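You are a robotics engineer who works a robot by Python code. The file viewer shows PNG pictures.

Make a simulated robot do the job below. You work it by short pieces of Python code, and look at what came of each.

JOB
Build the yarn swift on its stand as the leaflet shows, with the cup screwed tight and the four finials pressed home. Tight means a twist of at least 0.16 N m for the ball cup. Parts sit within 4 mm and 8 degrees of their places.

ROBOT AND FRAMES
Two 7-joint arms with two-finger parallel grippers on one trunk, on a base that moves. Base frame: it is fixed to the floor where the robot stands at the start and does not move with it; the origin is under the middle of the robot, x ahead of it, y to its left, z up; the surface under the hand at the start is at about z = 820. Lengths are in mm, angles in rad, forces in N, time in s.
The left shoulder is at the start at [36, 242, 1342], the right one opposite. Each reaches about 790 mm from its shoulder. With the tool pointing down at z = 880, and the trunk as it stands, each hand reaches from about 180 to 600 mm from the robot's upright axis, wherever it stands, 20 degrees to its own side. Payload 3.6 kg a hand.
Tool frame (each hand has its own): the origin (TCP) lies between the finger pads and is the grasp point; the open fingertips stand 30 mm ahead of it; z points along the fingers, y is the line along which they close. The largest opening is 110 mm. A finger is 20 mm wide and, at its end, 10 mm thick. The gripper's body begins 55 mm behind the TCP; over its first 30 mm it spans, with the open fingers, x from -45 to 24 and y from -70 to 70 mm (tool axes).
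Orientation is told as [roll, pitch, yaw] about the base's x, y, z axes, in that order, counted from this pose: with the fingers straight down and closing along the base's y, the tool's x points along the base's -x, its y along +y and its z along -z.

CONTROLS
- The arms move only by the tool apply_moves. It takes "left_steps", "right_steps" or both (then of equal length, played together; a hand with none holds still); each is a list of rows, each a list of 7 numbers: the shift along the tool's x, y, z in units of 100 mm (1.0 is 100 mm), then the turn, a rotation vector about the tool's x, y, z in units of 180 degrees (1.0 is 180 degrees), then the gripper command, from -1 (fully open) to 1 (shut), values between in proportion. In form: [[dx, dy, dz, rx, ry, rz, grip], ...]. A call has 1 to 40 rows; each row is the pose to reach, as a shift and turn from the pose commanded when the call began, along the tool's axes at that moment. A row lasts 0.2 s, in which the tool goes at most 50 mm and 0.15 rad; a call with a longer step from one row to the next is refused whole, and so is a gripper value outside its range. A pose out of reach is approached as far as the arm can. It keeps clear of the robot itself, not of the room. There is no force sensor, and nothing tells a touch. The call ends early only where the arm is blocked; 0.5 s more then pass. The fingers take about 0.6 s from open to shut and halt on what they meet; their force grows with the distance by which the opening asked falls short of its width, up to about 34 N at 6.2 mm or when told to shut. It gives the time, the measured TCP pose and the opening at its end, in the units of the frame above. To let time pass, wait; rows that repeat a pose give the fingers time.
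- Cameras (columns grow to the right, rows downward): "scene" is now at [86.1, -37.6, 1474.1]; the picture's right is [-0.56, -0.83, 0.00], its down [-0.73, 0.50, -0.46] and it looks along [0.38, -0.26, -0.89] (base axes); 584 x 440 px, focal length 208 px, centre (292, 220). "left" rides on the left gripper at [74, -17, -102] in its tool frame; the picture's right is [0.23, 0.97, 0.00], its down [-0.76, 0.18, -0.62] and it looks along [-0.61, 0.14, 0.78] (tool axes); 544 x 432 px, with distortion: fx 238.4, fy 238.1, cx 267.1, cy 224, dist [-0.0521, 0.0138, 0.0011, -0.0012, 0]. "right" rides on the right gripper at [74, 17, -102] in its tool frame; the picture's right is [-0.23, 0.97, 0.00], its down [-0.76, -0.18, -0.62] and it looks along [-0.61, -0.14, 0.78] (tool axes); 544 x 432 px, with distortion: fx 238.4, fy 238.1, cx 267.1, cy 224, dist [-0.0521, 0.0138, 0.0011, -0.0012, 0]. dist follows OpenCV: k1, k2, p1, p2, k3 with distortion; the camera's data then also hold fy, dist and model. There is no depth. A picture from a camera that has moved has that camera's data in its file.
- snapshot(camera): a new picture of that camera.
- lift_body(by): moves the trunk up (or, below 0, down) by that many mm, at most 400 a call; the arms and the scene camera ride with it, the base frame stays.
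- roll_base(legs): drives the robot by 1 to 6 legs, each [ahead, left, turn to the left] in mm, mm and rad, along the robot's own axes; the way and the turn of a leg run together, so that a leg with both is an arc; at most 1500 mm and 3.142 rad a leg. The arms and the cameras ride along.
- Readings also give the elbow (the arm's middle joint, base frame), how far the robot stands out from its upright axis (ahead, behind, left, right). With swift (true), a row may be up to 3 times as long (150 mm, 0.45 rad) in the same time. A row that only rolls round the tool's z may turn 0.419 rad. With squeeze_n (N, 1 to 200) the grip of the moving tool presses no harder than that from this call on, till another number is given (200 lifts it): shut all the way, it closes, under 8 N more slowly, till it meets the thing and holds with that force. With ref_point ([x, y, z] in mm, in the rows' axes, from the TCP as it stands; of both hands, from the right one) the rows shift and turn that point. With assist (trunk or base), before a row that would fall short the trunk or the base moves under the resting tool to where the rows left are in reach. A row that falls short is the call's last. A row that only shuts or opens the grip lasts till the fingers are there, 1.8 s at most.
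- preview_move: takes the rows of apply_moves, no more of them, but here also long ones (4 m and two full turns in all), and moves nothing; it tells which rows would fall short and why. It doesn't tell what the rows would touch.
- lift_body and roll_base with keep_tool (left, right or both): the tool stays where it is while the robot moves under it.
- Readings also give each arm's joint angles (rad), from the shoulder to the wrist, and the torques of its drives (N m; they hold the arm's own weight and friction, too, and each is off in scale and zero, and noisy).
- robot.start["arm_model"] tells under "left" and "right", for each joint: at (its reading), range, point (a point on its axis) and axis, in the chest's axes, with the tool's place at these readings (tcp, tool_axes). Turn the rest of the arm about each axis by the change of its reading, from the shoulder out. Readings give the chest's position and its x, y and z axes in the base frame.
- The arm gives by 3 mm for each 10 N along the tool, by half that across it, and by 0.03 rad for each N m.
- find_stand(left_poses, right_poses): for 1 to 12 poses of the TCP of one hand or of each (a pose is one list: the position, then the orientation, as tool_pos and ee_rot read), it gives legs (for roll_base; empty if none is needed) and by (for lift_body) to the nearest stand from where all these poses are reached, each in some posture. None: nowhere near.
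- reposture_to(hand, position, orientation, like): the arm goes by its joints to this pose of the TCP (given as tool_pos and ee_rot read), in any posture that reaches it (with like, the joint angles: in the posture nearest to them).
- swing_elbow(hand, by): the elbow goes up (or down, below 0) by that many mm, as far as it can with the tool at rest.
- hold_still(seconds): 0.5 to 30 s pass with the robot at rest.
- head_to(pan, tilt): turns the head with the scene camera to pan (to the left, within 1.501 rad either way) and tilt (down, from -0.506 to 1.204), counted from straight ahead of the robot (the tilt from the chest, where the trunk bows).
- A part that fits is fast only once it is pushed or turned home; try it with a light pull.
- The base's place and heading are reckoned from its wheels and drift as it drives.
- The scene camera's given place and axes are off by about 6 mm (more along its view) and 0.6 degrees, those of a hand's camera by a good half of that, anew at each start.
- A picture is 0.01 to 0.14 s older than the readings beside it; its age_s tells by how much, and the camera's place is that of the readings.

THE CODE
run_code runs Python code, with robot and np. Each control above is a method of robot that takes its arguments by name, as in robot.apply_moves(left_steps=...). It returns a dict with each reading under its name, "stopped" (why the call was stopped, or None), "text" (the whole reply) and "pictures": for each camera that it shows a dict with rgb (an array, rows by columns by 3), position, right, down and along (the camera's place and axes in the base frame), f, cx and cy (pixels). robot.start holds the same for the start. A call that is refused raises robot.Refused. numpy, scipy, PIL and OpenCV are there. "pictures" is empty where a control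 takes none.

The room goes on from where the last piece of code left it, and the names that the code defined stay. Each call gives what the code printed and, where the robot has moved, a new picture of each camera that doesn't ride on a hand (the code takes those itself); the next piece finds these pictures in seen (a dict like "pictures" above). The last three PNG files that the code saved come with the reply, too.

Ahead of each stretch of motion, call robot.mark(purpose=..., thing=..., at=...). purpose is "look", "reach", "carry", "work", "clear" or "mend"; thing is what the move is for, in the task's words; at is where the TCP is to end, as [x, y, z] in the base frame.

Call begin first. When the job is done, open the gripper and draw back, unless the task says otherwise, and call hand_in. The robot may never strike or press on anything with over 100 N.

Request:
begin()

```text
The code runs in /workdir/runs/start0.
clock: 0.0
left_tool_pos: [348.7, 3.5, 1134.5]
left_ee_rot: [-0.001, 0.001, 0.0]
left_grip_width: 110.0
left_joint angles: [1.527, 0.26, -1.545, 1.92, 2.133, -1.958, 2.297]
left_joint torques: [13.41, -0.73, 7.0, 0.9, -0.29, 0.25, 0.07]
left_elbow: [345.3, 294.4, 1319.0]
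right_tool_pos: [363.2, -392.8, 1072.3]
right_ee_rot: [-0.001, 0.0, 0.0]
right_grip_width: 110.2
right_joint angles: [0.267, 0.826, -0.028, 2.021, 2.805, 2.861, 2.238]
right_joint torques: [9.28, 9.15, 4.55, 2.9, 0.23, -0.04, 0.0]
right_elbow: [108.1, -471.0, 1140.0]
trunk travel left (down, up): [-457.0, 307.0]
robot x, y, heading: [1.6, 0.6, -0.0]
stands out: [422.0, 270.0, 345.0, 546.0]
chest position: [16.4, 0.8, 1343.5]
chest axes: [[0.999, 0.0, -0.0443], [0.0, 1.0, 0.0002], [0.0443, -0.0002, 0.999]]
head pan, tilt: [-0.595, 1.089]
at 0 s; pictures: scene
```

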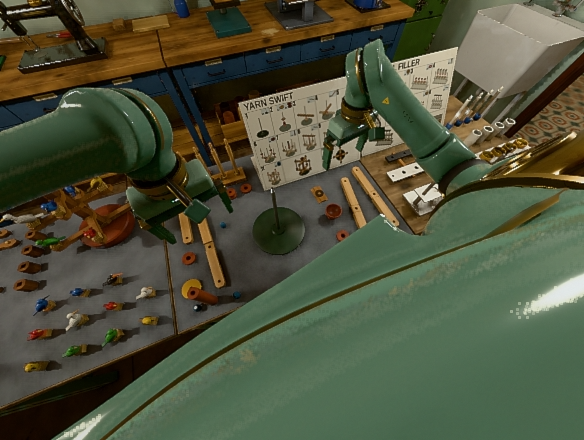

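```python
from PIL import Image
import numpy as np, cv2
print(robot.start.keys())
print(robot.start['text'])
def save(pic,name,scale=2,crop=None):
    im=Image.fromarray(np.asarray(pic['rgb']).astype(np.uint8))
    if crop: im=im.crop(crop)
    im=im.resize((int(im.width*scale),int(im.height*scale)),Image.LANCZOS)
    im.save(name)
P={}
for c in ['scene','left','right']:
    r=robot.snapshot(camera=c)
    P[c]=r['pictures'][c]
    print({k:v for k,v in P[c].items() if k!='rgb'})
    save(P[c],c+'.png',2.5)
print(robot.start['arm_model'])
```

```text
dict_keys(['stopped', 'text', 'clock', 'left_tool_pos', 'left_ee_rot', 'left_grip_width', 'left_joint angles', 'left_joint torques', 'left_elbow', 'right_tool_pos', 'right_ee_rot', 'right_grip_width', 'right_joint angles', 'right_joint torques', 'right_elbow', 'trunk travel left (down, up)', 'robot x, y, heading', 'stands out', 'chest position', 'chest axes', 'head pan, tilt', 'pictures', 'arm_model'])
clock: 0.0
left_tool_pos: [348.7, 3.5, 1134.5]
left_ee_rot: [-0.001, 0.001, 0.0]
left_grip_width: 110.0
left_joint angles: [1.527, 0.26, -1.545, 1.92, 2.133, -1.958, 2.297]
left_joint torques: [13.41, -0.73, 7.0, 0.9, -0.29, 0.25, 0.07]
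left_elbow: [345.3, 294.4, 1319.0]
right_tool_pos: [363.2, -392.8, 1072.3]
right_ee_rot: [-0.001, 0.0, 0.0]
right_grip_width: 110.2
right_joint angles: [0.267, 0.826, -0.028, 2.021, 2.805, 2.861, 2.238]
right_joint torques: [9.28, 9.15, 4.55, 2.9, 0.23, -0.04, 0.0]
right_elbow: [108.1, -471.0, 1140.0]
trunk travel left (down, up): [-457.0, 307.0]
robot x, y, heading: [1.6, 0.6, -0.0]
stands out: [422.0, 270.0, 345.0, 546.0]
chest position: [16.4, 0.8, 1343.5]
chest axes: [[0.999, 0.0, -0.0443], [0.0, 1.0, 0.0002], [0.0443, -0.0002, 0.999]]
head pan, tilt: [-0.595, 1.089]
{'position': array([  86.1,  -37.6, 1474.1]), 'right': array([-5.609e-01, -8.279e-01,  1.000e-04]), 'down': array([-0.7338,  0.4971, -0.4631]), 'along': array([ 0.3833, -0.2598, -0.8863]), 'f': 207.7, 'cx': 292.0, 'cy': 220.0, 'age_s': 0.101}
{'position': array([ 276.3,  -12.2, 1237.4]), 'right': array([-0.2278,  0.9737,  0.002 ]), 'down': array([0.7615, 0.1769, 0.6235]), 'along': array([ 0.6068,  0.1435, -0.7818]), 'f': 238.4, 'cx': 267.1, 'cy': 224.0, 'fy': 238.1, 'dist': array([-0.0521,  0.0138,  0.0011, -0.0012,  0.    ]), 'model': 'radial', 'age_s': 0.08}
{'position': array([ 290.1, -375.6, 1174.3]), 'right': array([ 2.279e-01,  9.737e-01, -6.000e-04]), 'down': array([ 0.7624, -0.1781,  0.6221]), 'along': array([ 0.6057, -0.1423, -0.7829]), 'f': 238.4, 'cx': 267.1, 'cy': 224.0, 'fy': 238.1, 'dist': array([-0.0521,  0.0138,  0.0011, -0.0012,  0.    ]), 'model': 'radial', 'age_s': 0.101}
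{'left': {'at': [1.52786, 0.26058, -1.54427, 1.91899, 2.13332, -1.95774, 2.2965], 'range': [[-1.15192, 2.96706], [-0.40143, 2.56563], [-2.56563, 2.56563], [0.03491, 2.51327], [-2.86234, 2.86234], [-2.86234, 2.86234], [-3.00197, 3.00197]], 'point': [[19.5, 173.9, 0.2], [19.5, 241.9, 0.2], [109.8, 266.0, -3.6], [328.2, 294.1, -12.2], [349.3, 199.8, -10.5], [332.3, 4.8, -4.9], [334.7, 4.8, -59.8]], 'axis': [[0.0, -1.0, 0.0002], [0.0425, 0.0002, 0.9991], [-0.9654, -0.2575, 0.0411], [-0.0356, -0.0257, -0.999], [0.0866, 0.9958, -0.0287], [-0.6695, 0.574, 0.4714], [-0.0438, -0.0002, 0.999]], 'slides': [False, False, False, False, False, False, False], 'tcp': [340.6, 4.8, -194.7], 'tool_axes': [[-0.999, -0.0008, -0.0438], [-0.0008, 1.0, 0.0002], [0.0438, 0.0002, -0.999]]}, 'right': {'at': [0.26773, 0.82502, -0.02723, 2.02127, 2.80544, 2.86007, 2.23804], 'range': [[-1.15192, 2.96706], [-0.40143, 2.56563], [-2.56563, 2.56563], [0.03491, 2.51327], [-2.86234, 2.86234], [-2.86234, 2.86234], [-3.00197, 3.00197]], 'point': [[19.5, -173.5, 0.3], [19.5, -241.5, 0.3], [36.3, -310.3, -60.9], [103.8, -470.2, -196.6], [194.0, -458.2, -164.1], [349.6, -392.3, -65.0], [352.0, -392.3, -120.0]], 'axis': [[0.0, -1.0, 0.0002], [-0.9643, 0.0, -0.265], [0.1798, -0.7347, -0.6541], [-0.1682, -0.6781, 0.7154], [0.7943, 0.3366, 0.5058], [0.7015, 0.5361, -0.4695], [0.0442, 0.0002, -0.999]], 'slides': [False, False, False, False, False, False, False], 'tcp': [358.0, -392.3, -254.8], 'tool_axes': [[-0.999, -0.0003, -0.0442], [-0.0003, 1.0, 0.0002], [0.0442, 0.0002, -0.999]]}}
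at 0 s; pictures: scene.png, left.png, right.png
```

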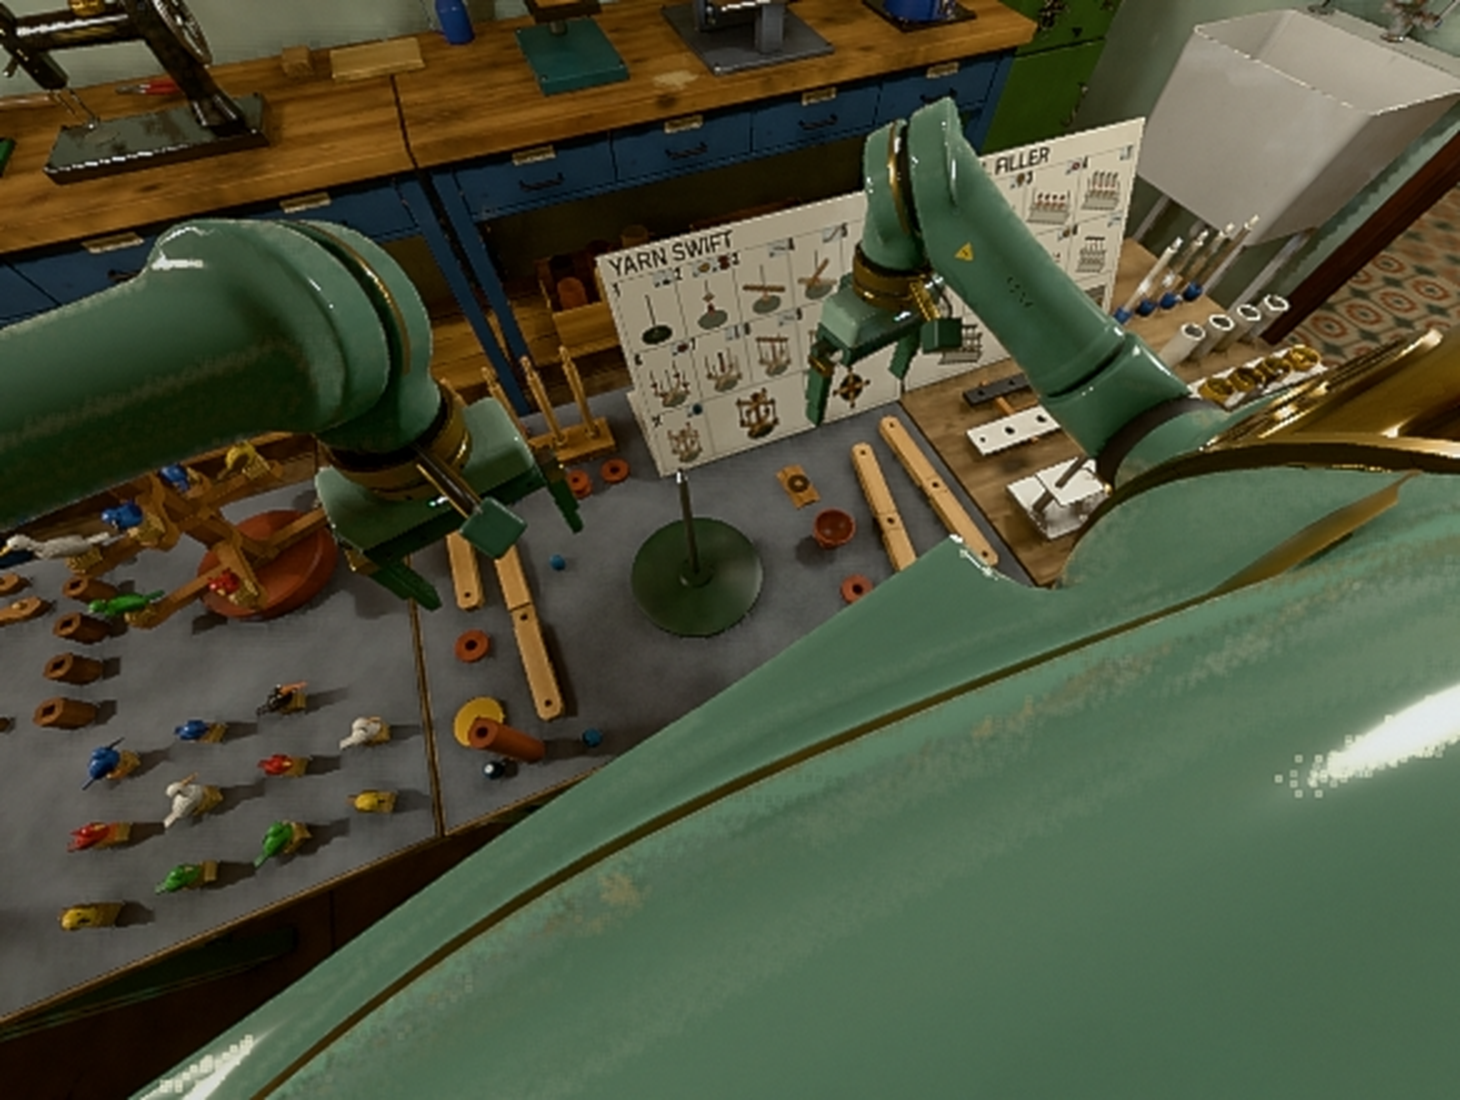

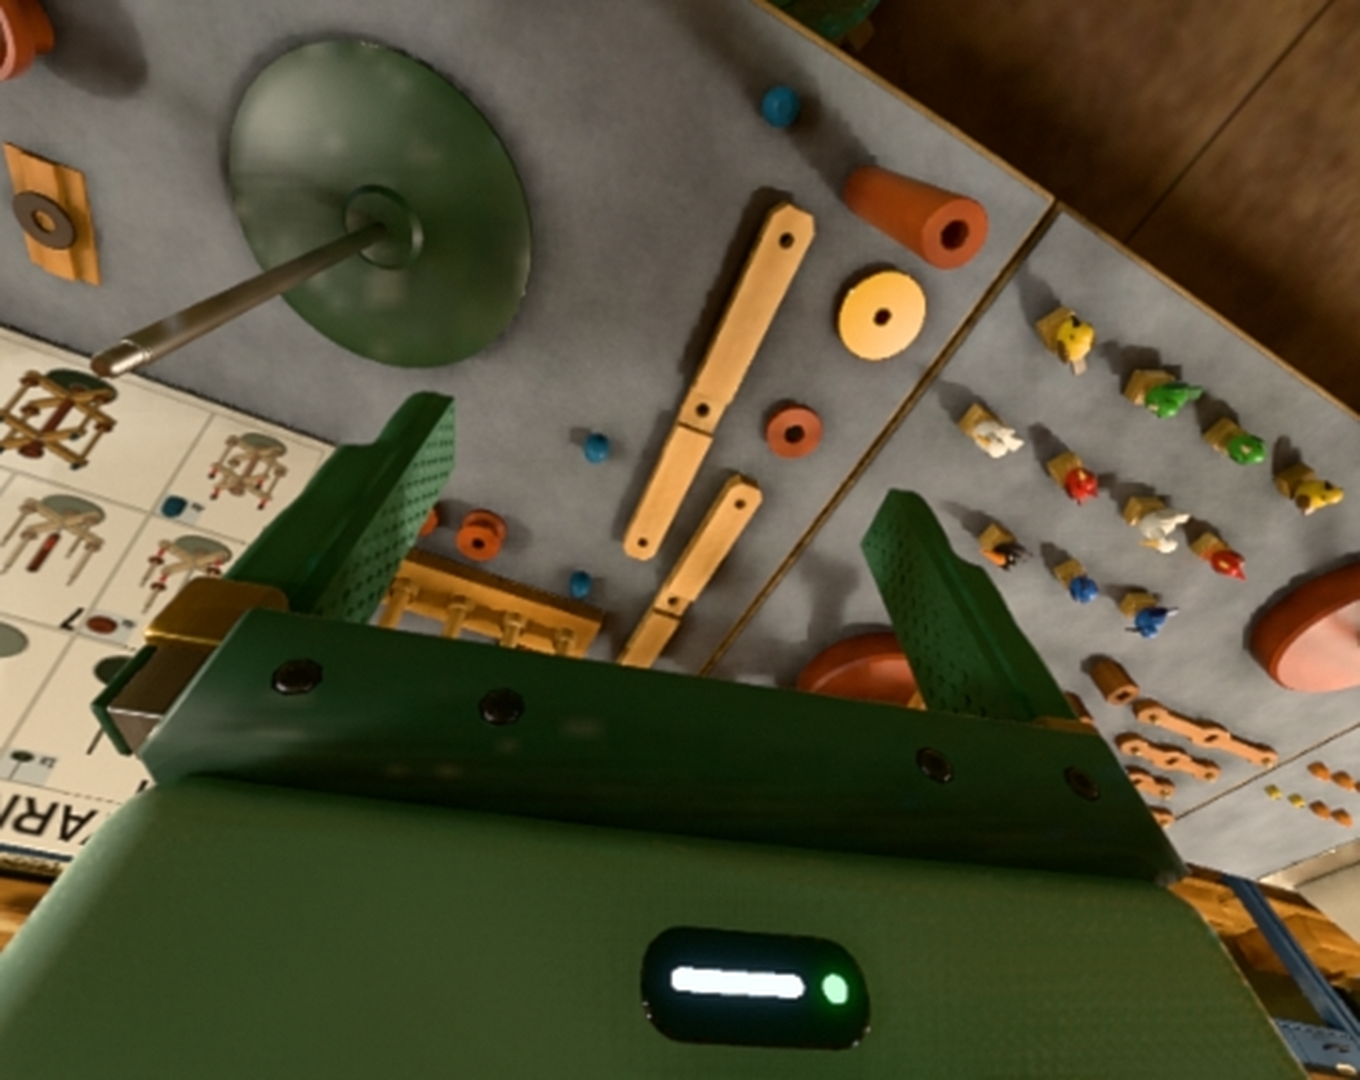

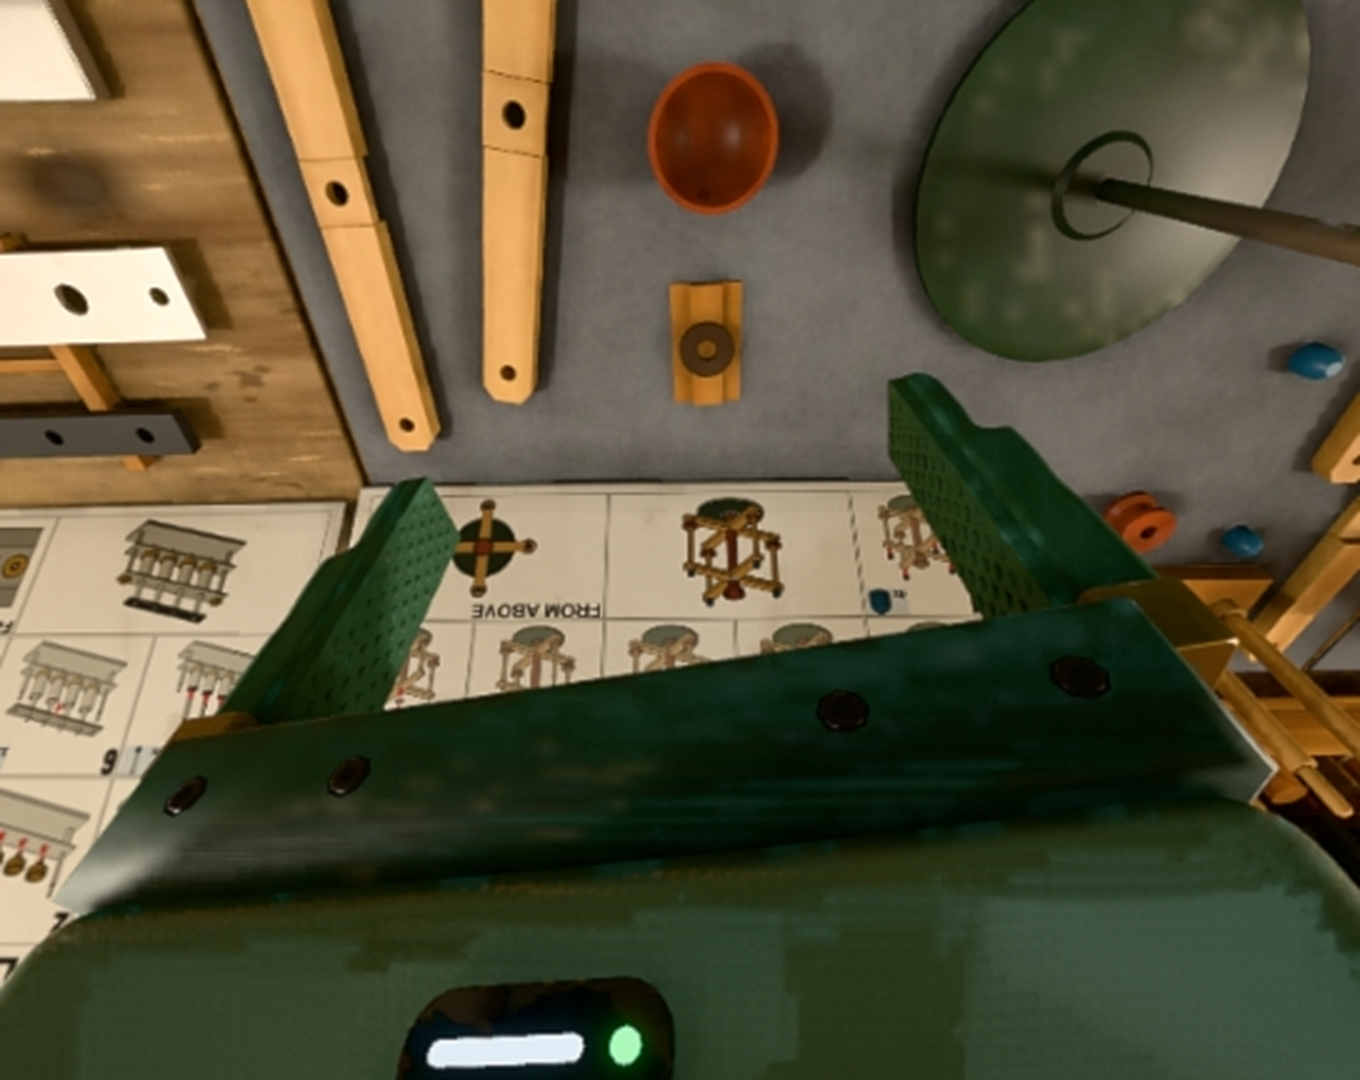

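```python
from scipy.spatial.transform import Rotation as Rot
def camRT(pic):
    R=np.array([pic['right'],pic['down'],pic['along']],float)
    return R,np.array(pic['position'],float)
def Kd(pic):
    K=np.array([[pic['f'],0,pic['cx']],[0,pic.get('fy',pic['f']),pic['cy']],[0,0,1.]])
    d=np.array(pic.get('dist',np.zeros(5)),float)
    return K,d
def proj(pic,X):
    R,t=camRT(pic);K,d=Kd(pic)
    X=np.asarray(X,float); sh=X.shape[:-1]
    c=(X.reshape(-1,3)-t)@R.T
    z=np.where(c[:,2]>1e-3,c[:,2],1e-3)
    x=c[:,0]/z;y=c[:,1]/z
    r2=x*x+y*y
    k=1+d[0]*r2+d[1]*r2*r2+d[4]*r2**3
    xd=x*k+2*d[2]*x*y+d[3]*(r2+2*x*x)
    yd=y*k+d[2]*(r2+2*y*y)+2*d[3]*x*y
    uv=np.stack([K[0,0]*xd+K[0,2],K[1,1]*yd+K[1,2]],-1)
    return uv.reshape(sh+(2,))
def ray(pic,uv):
    R,t=camRT(pic);K,d=Kd(pic)
    p=cv2.undistortPointsIter(np.array(uv,float).reshape(-1,1,2),K,d,None,None,(3,50,1e-9)).reshape(-1,2)
    v=np.c_[p,np.ones(len(p))]@R
    v/=np.linalg.norm(v,axis=1)[:,None]
    return t,(v[0] if np.ndim(uv)==1 else v)
def bp(pic,uv,z):
    t,v=ray(pic,uv)
    if v.ndim==1: return t+v*(z-t[2])/v[2]
    return t+v*((z-t[2])/v[:,2])[:,None]
def tri(obs):
    A=np.zeros((3,3));b=np.zeros(3)
    for pic,uv in obs:
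        t,v=ray(pic,uv);M=np.eye(3)-np.outer(v,v);A+=M;b+=M@t
    X=np.linalg.solve(A,b)
    return X,[np.round(proj(p,X)-np.array(uv),1) for p,uv in obs]
def warp(pic,O,U,V,w,h):
    # pixel (i,j) -> O+i*U+j*V
    ii,jj=np.meshgrid(np.arange(w),np.arange(h))
    X=np.array(O)+ii[...,None]*np.array(U)+jj[...,None]*np.array(V)
    uv=proj(pic,X).astype(np.float32)
    return cv2.remap(np.asarray(pic['rgb']).astype(np.uint8),uv[...,0],uv[...,1],cv2.INTER_CUBIC)
def top(pic,z,x0,x1,y0,y1,s=1.5,name=None,grid=50):
    # x up, y left
    w=int((y1-y0)*s);h=int((x1-x0)*s)
    im=warp(pic,[x1,y1,z],[0,-1/s,0],[-1/s,0,0],w,h).copy()
    if grid:
        for x in range(int(np.ceil(x0/grid))*grid,int(x1)+1,grid):
            j=int((x1-x)*s);ov=im.copy();cv2.line(ov,(0,j),(w,j),(0,255,255),1);im=cv2.addWeighted(ov,.3,im,.7,0);cv2.putText(im,str(x),(2,j-2),0,.45,(255,255,0),1)
        for y in range(int(np.ceil(y0/grid))*grid,int(y1)+1,grid):
            i=int((y1-y)*s);ov=im.copy();cv2.line(ov,(i,0),(i,h),(0,255,255),1);im=cv2.addWeighted(ov,.3,im,.7,0);cv2.putText(im,str(y),(i+2,12),0,.45,(255,255,0),1)
    if name: Image.fromarray(im).save(name)
    return im
for c in P: top(P[c],820,50,750,-650,300,1.4,c+'_top.png')
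```

```text
at 0 s; pictures: scene_top.png, left_top.png, right_top.png
```

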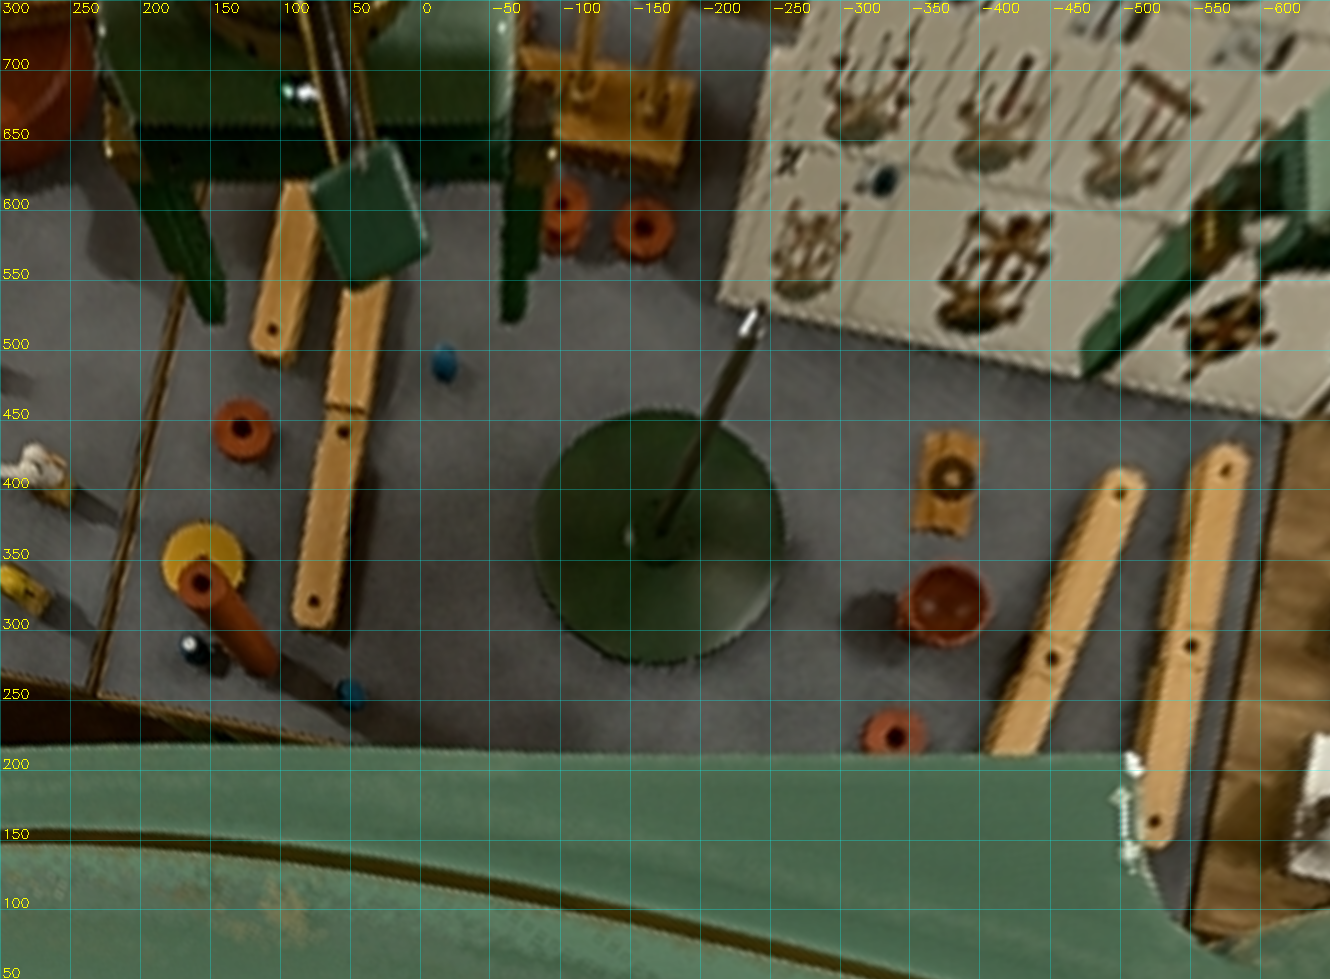

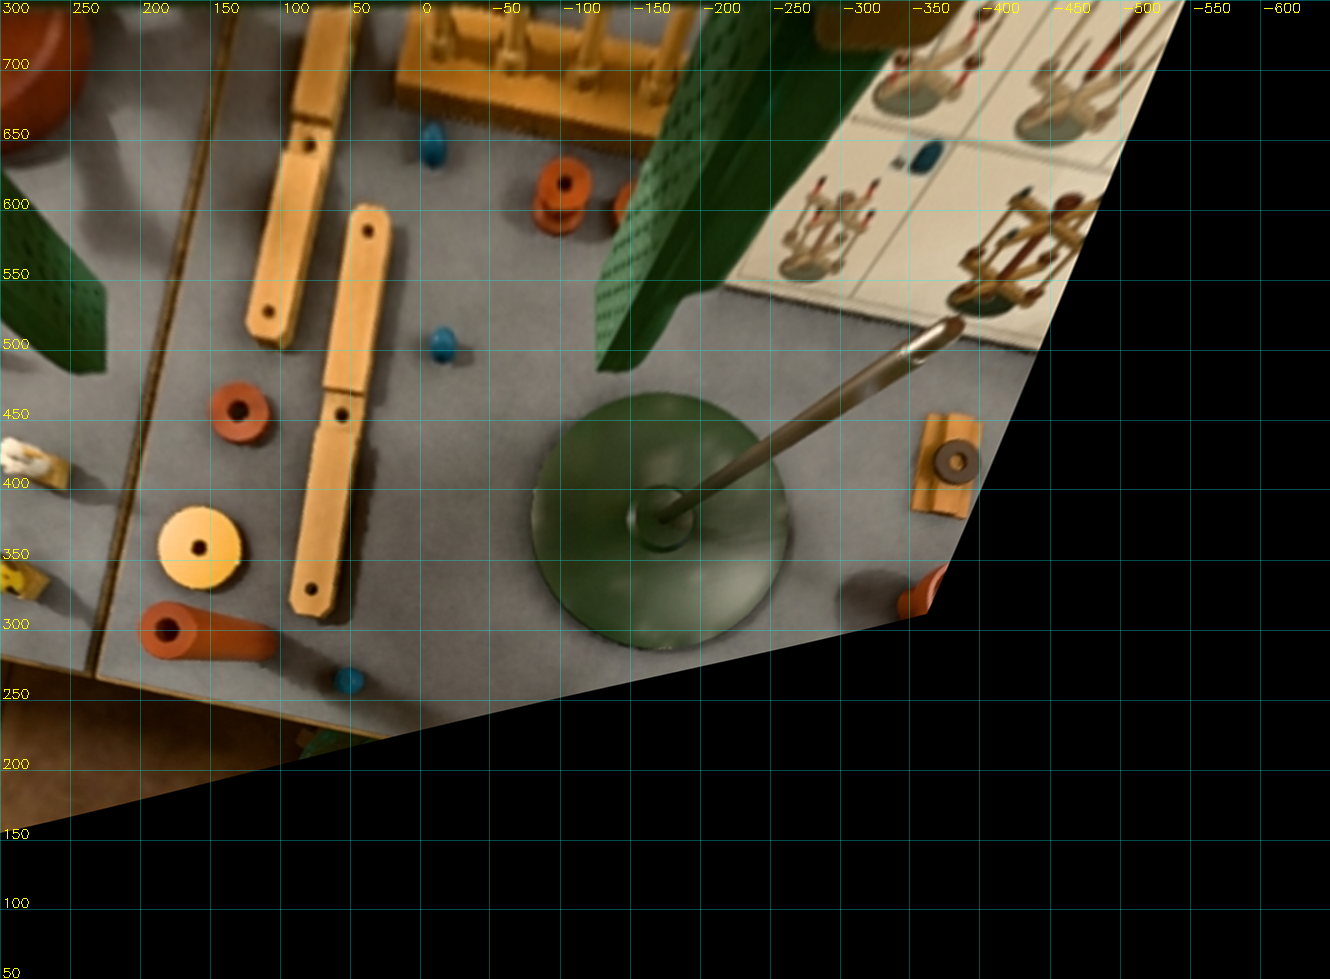

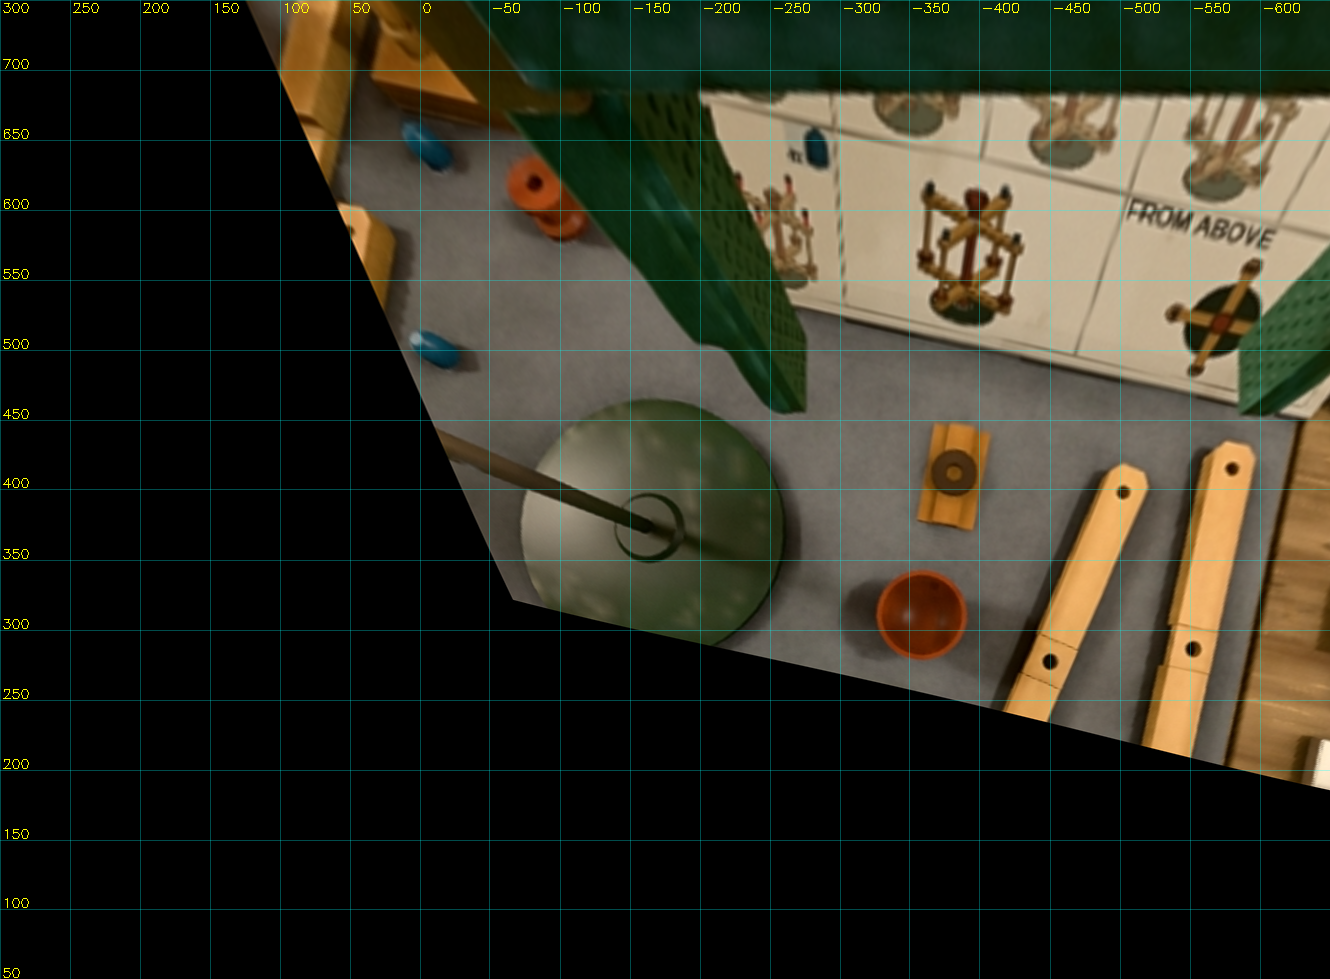

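```python
save(P['scene'],'a.png',8,(230,70,390,200))
save(P['right'],'b.png',5,(130,180,420,300))
save(P['left'],'c.png',6,(0,120,260,350))
```

```text
at 0 s; pictures: a.png, b.png, c.png
```

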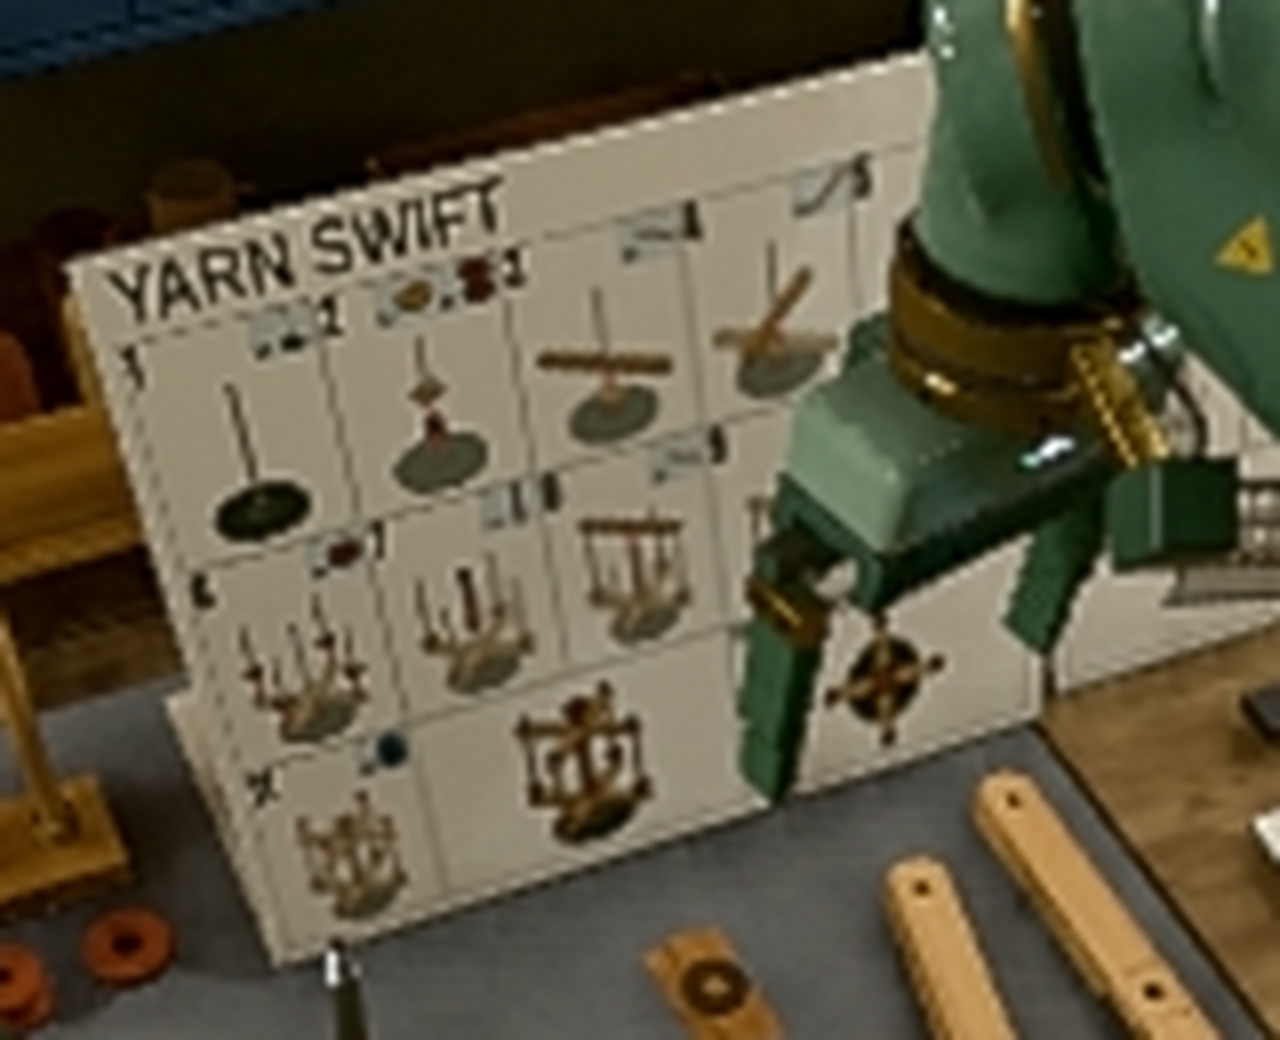

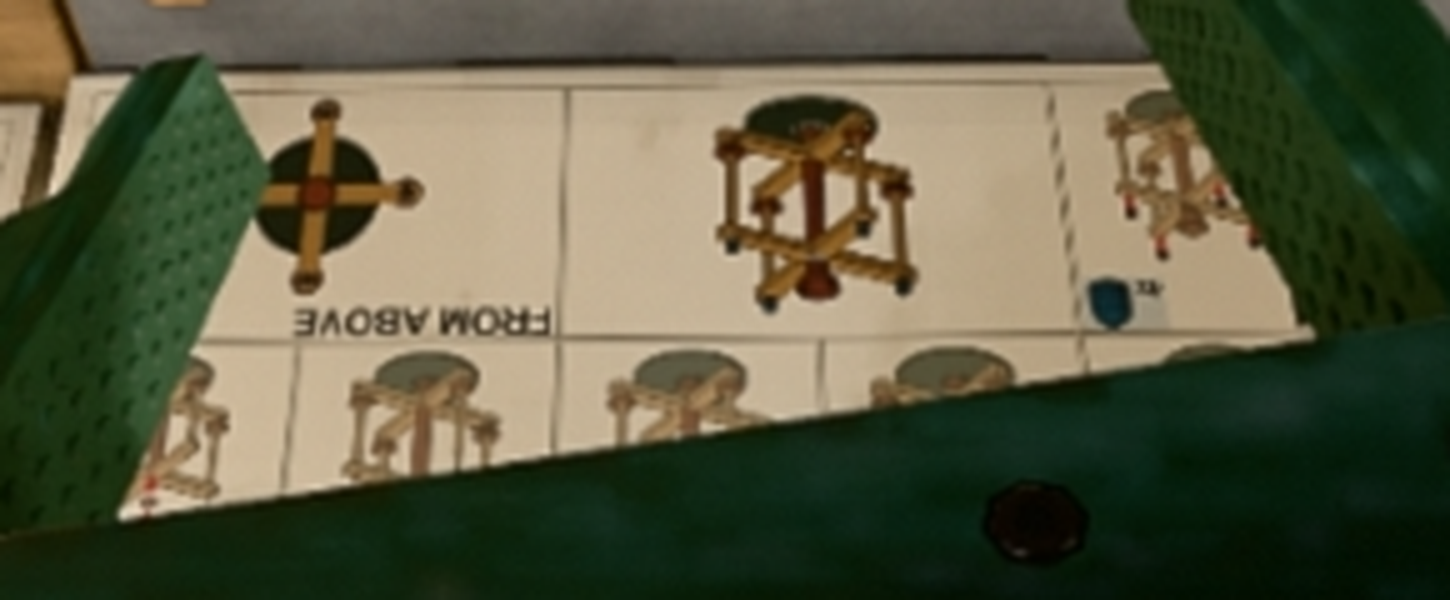

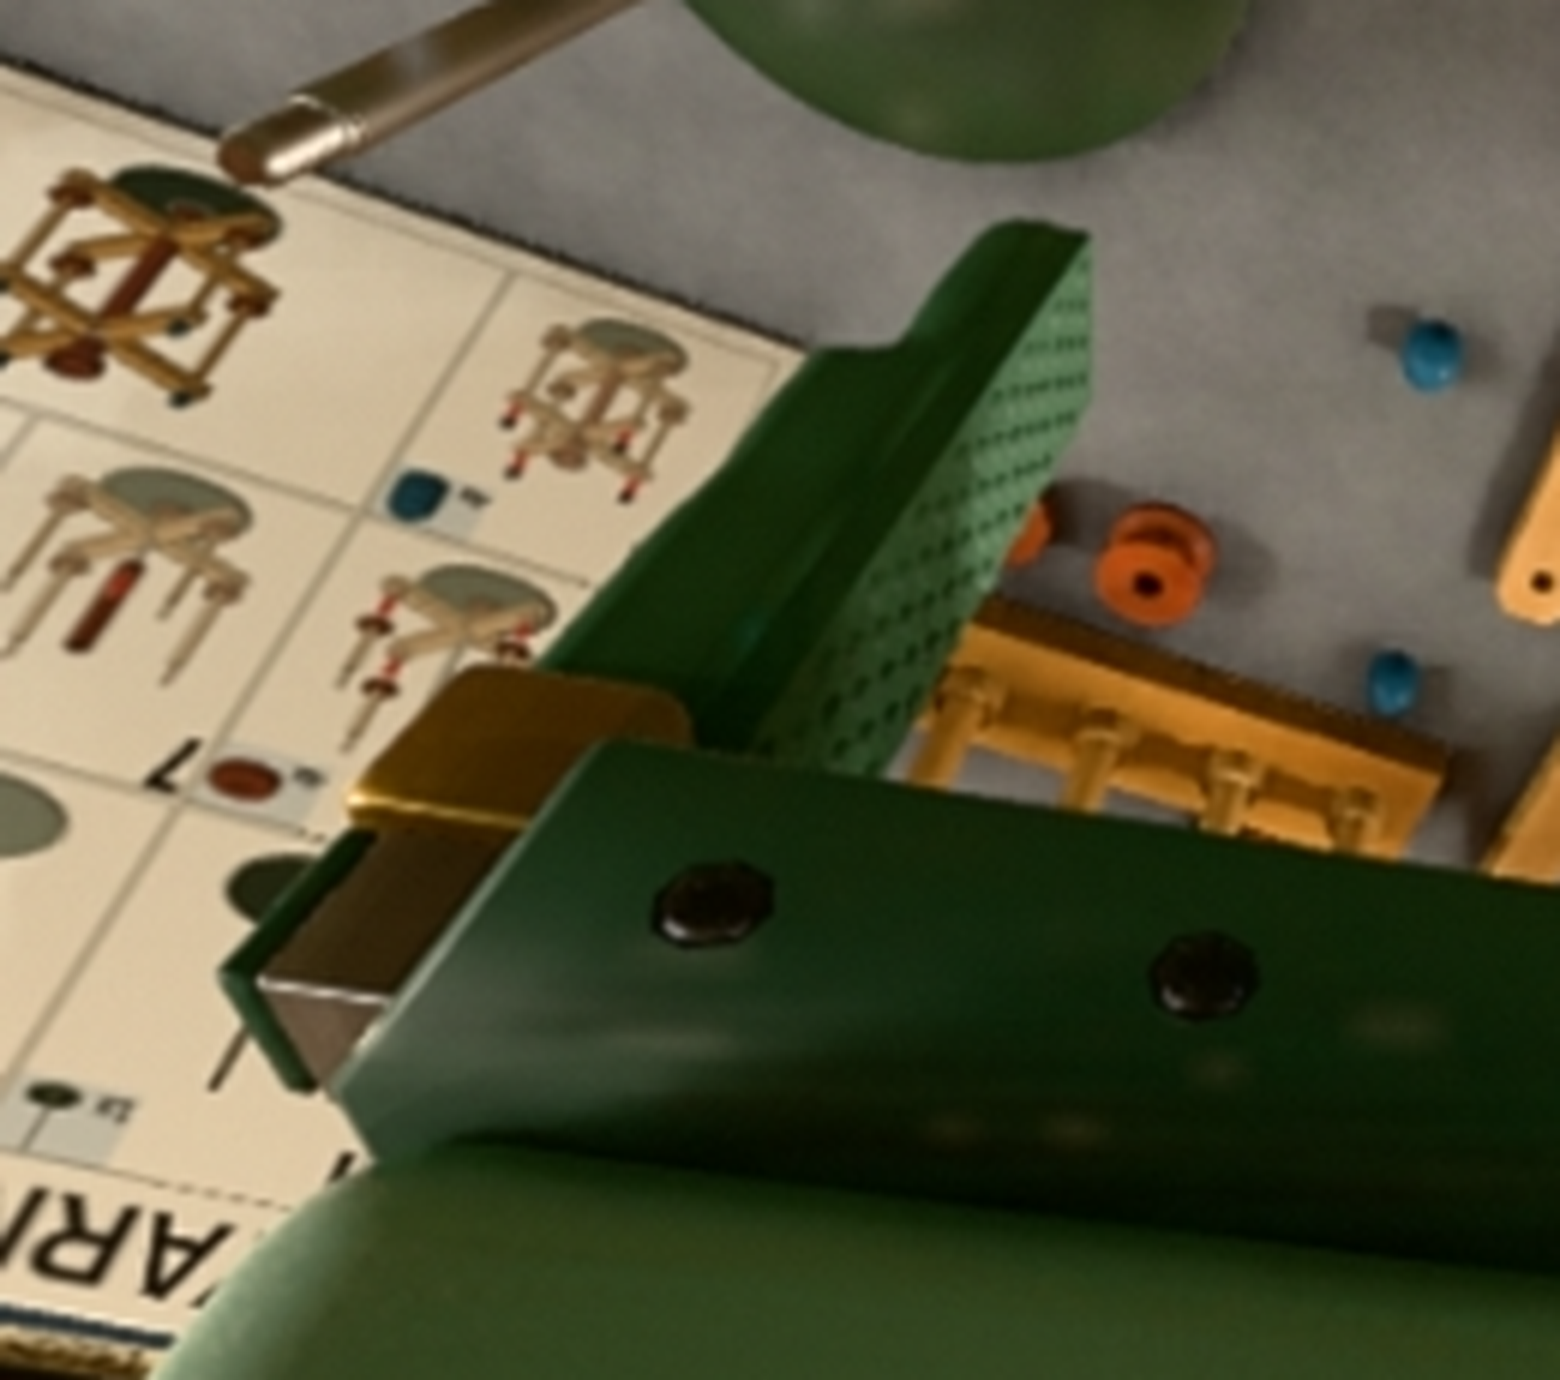

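```python
# leaflet corner from scene
s=P['scene']
A=bp(s,(230+277/8-.5,70+968/8-.5),820);B=bp(s,(230+1040/8-.5,70+722/8-.5),820)
print(A,B,np.linalg.norm(A-B))
u=(B-A)/np.linalg.norm(B-A)
t,v=ray(s,(230+68/8-.5,70+268/8-.5))
k=((A-t)@u)/(v@u); C=t+k*v
print(C,np.linalg.norm(C-A),np.degrees(np.arctan2(np.linalg.norm((C-A)[:2]),(C-A)[2])))
# triangulate: '7' label, finial icon, final picture cup
X,e=tri([(s,(230+390/8-.5,70+750/8-.5)),(P['left'],(418/6-.5,120+497/6-.5)),(P['right'],(130+1110/5-.5,180+303/5-.5))]);print(X,e)
X2,e=tri([(s,(230+343/8-.5,70+553/8-.5)),(P['left'],(245/6-.5,120+778/6-.5))]);print(X2,e)
X3,e=tri([(s,(230+293/8-.5,70+343/8-.5)),(P['left'],(55/6-.5,120+1095/6-.5))]);print(X3,e)
# spindle tip
X4,e=tri([(s,(230+337/8-.5,70+945/8-.5)),(P['left'],(243/6-.5,120+160/6-.5))]);print('tip',X4,e)
R0=np.diag([-1.,1,-1])
def rpy2R(r): return Rot.from_euler('xyz',r).as_matrix()@R0
def R2rpy(R): return Rot.from_matrix(R@R0.T).as_euler('xyz')
r=robot.snapshot(camera='right')
print(r['text'])
for h in ['left','right']:
    Rt=rpy2R(robot.start[h+'_ee_rot']);pt=np.array(robot.start[h+'_tool_pos'])
    Rc,tc=camRT(P[h]);print(Rt.T@(tc-pt),Rc@Rt)
```

```text
[ 534.74146634 -212.41163991  820.        ] [ 446.12856746 -623.08851533  820.        ] 420.1282445341427
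[ 692.63831432 -246.48148475 1071.58738397] 298.9788967484123 32.70233446774421
[ 571.60484258 -301.40632828  889.63134619] [array([-0.8, -1.5]), array([ 0.2, -2.5]), array([-0. , -1.1])]
[ 607.91030358 -305.63522814  972.0352327 ] [array([-1. , -1.1]), array([-0.5, -2.9])]
[ 645.6452214  -311.83554726 1045.21684385] [array([-1.2, -1. ]), array([-1.2, -3. ])]
tip [ 376.48397725 -171.14815805 1054.17927451] [array([-0.6, -1.7]), array([ 1.8, -5.3])]
taken
[  72.50286378  -15.80281968 -102.81179715] [[ 0.22780189  0.97369774 -0.0027459 ]
 [-0.76087612  0.17627565 -0.62443778]
 [-0.6075815   0.14428112  0.78104892]]
[  73.1          17.09799142 -102.017149  ] [[-2.27900000e-01  9.73700113e-01 -3.73700138e-04]
 [-7.62400000e-01 -1.78722011e-01 -6.21921589e-01]
 [-6.05700000e-01 -1.41517029e-01  7.83041909e-01]]
at 0 s; pictures: none, as the robot has not moved
```

```python
last=robot.start
cmd={h:(np.array(last[h+'_tool_pos'],float),rpy2R(last[h+'_ee_rot'])) for h in ['left','right']}
grip={'left':-1.,'right':-1.}
def g4w(w): return float(np.clip(1-2*w/110.,-1,1))
def meas(h): return np.array(last[h+'_tool_pos'],float),rpy2R(last[h+'_ee_rot'])
def RPY(r,p,y): return rpy2R(np.radians([r,p,y]))
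def plan(h,wps,v=35.,w=0.12):
    """wps: list of dict(p,R,g,v,n) ; returns list of absolute (p,R,g)"""
    p0,Ra=cmd[h];g0=grip[h];out=[]
    for wp in wps:
        p1=np.array(wp.get('p',p0),float);R1=wp.get('R',Ra);g1=g4w(wp['w']) if 'w' in wp else wp.get('g',g0)
        rv=Rot.from_matrix(Ra.T@R1).as_rotvec()
        n=max(1,int(np.ceil(np.linalg.norm(p1-p0)/wp.get('v',v)-1e-6)),int(np.ceil(np.linalg.norm(rv)/wp.get('wr',w)-1e-6)),wp.get('n',1))
        for i in range(1,n+1):
            s=i/n
            out.append((p0+(p1-p0)*s,Ra@Rot.from_rotvec(rv*s).as_matrix(),g1 if wp.get('gnow') else g0+(g1-g0)*s))
        p0,Ra,g0=p1,R1,g1
    return out
def torows(h,path):
    p0,Ra=cmd[h]
    return [[float(x) for x in np.r_[Ra.T@(p-p0)/100.,Rot.from_matrix(Ra.T@R).as_rotvec()/np.pi,g]] for p,R,g in path]
def show(r,hs=('left','right')):
    for h in hs:
        p,R=np.array(r[h+'_tool_pos']),rpy2R(r[h+'_ee_rot'])
        print(h,'pos',p,'rpy',np.round(np.degrees(r[h+'_ee_rot']),1),'w',r[h+'_grip_width'],'err',np.round(p-cmd[h][0],1),np.round(np.degrees(Rot.from_matrix(R@cmd[h][1].T).as_rotvec()),2),'q',np.round(r[h+'_joint angles'],2),'elb',r[h+'_elbow'])
    print('t',r['clock'],'stopped',r['stopped'],'chest',r['chest position'])
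LOG=[]
def runpath(paths,quiet=False,**kw):
    global last
    n=max(len(p) for p in paths.values())
    for h in paths:
        paths[h]=list(paths[h])+[paths[h][-1]]*(n-len(paths[h]))
    for i in range(0,n,40):
        a={h+'_steps':torows(h,paths[h][i:i+40]) for h in paths}
        r=robot.apply_moves(**a,**kw);last=r
        for h in paths:
            p,R,g=paths[h][min(n,i+40)-1];cmd[h]=(p,R);grip[h]=g
        LOG.append(({h:cmd[h] for h in cmd},{k:v for k,v in r.items() if k!='pictures'}))
        if r['stopped']:
            print('STOPPED',r['text'])
            for h in paths: cmd[h]=meas(h)
            break
    if not quiet: show(r,list(paths))
    return r
def go(h,*wps,v=35.,w=0.12,quiet=False,**kw):
    return runpath({h:plan(h,wps,v,w)},quiet,**kw)
def prev(h,*wps):
    path=plan(h,wps,v=100,w=0.4)
    r=robot.preview_move(**{h+'_steps':torows(h,path)})
    print(r['text']);return r
PICS=[]
def snap(c,name=None,scale=2.5,rot=True):
    r=robot.snapshot(camera=c);pic=r['pictures'][c]
    if c!='scene':
        pic['hand']=c;pic['cmd']=cmd[c];pic['meas']=meas(c);pic['w']=last[c+'_grip_width']
    PICS.append(pic)
    if name: save(pic,name,scale)
    print('pic',len(PICS)-1)
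    return pic
for c in ['left','right']:
    P[c]['hand']=c;P[c]['cmd']=cmd[c];P[c]['meas']=meas(c);P[c]['w']=110
PICS+= [P['scene'],P['left'],P['right']]
LA=A.copy();Lu=u.copy();Lv=(C-A)/np.linalg.norm(C-A)
Rl=RPY(0,-38,-8)
print(Rl)
prev('right',dict(p=[485,-420,1040],R=Rl))
```

```text
[[-0.78034189  0.1391731   0.6096699 ]
 [ 0.1096699   0.99026807 -0.08568352]
 [-0.61566148  0.         -0.78801075]]
every row is in reach
at 0 s; pictures: scene
```

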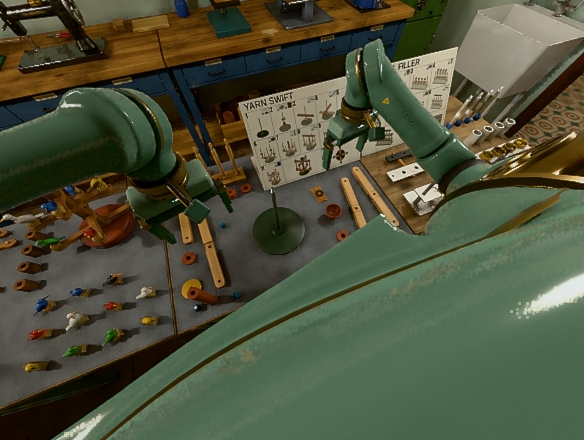

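```python
robot.mark(purpose='look',thing='leaflet',at=[485,-410,1045])
go('right',dict(p=[485,-410,1045],R=RPY(0,-40,-3)))
pic=snap('right','r.png')
def leaf(pic,name,s=3.5,u0=0,u1=420,v0=0,v1=300):
    Lv2=Lv
    im=warp(pic,LA+Lu*u0+Lv2*v1,Lu/s,-Lv2/s,int((u1-u0)*s),int((v1-v0)*s));Image.fromarray(im).save(name)
leaf(pic,'leaf.png',3.6,-10,430,-15,300)
```

```text
right pos [ 484.7 -409.8 1045.3] rpy [  0.1 -39.8  -3. ] w 110.2 err [-0.3  0.2  0.3] [0.1  0.17 0.09] q [ 0.38 -0.03  0.58  1.91  2.67  1.91  2.01] elb [161.9, -247.3, 1051.7]
t 1.7 stopped None chest [15.7, -0.6, 1341.8]
pic 3
at 2 s; pictures: scene, r.png, leaf.png
```

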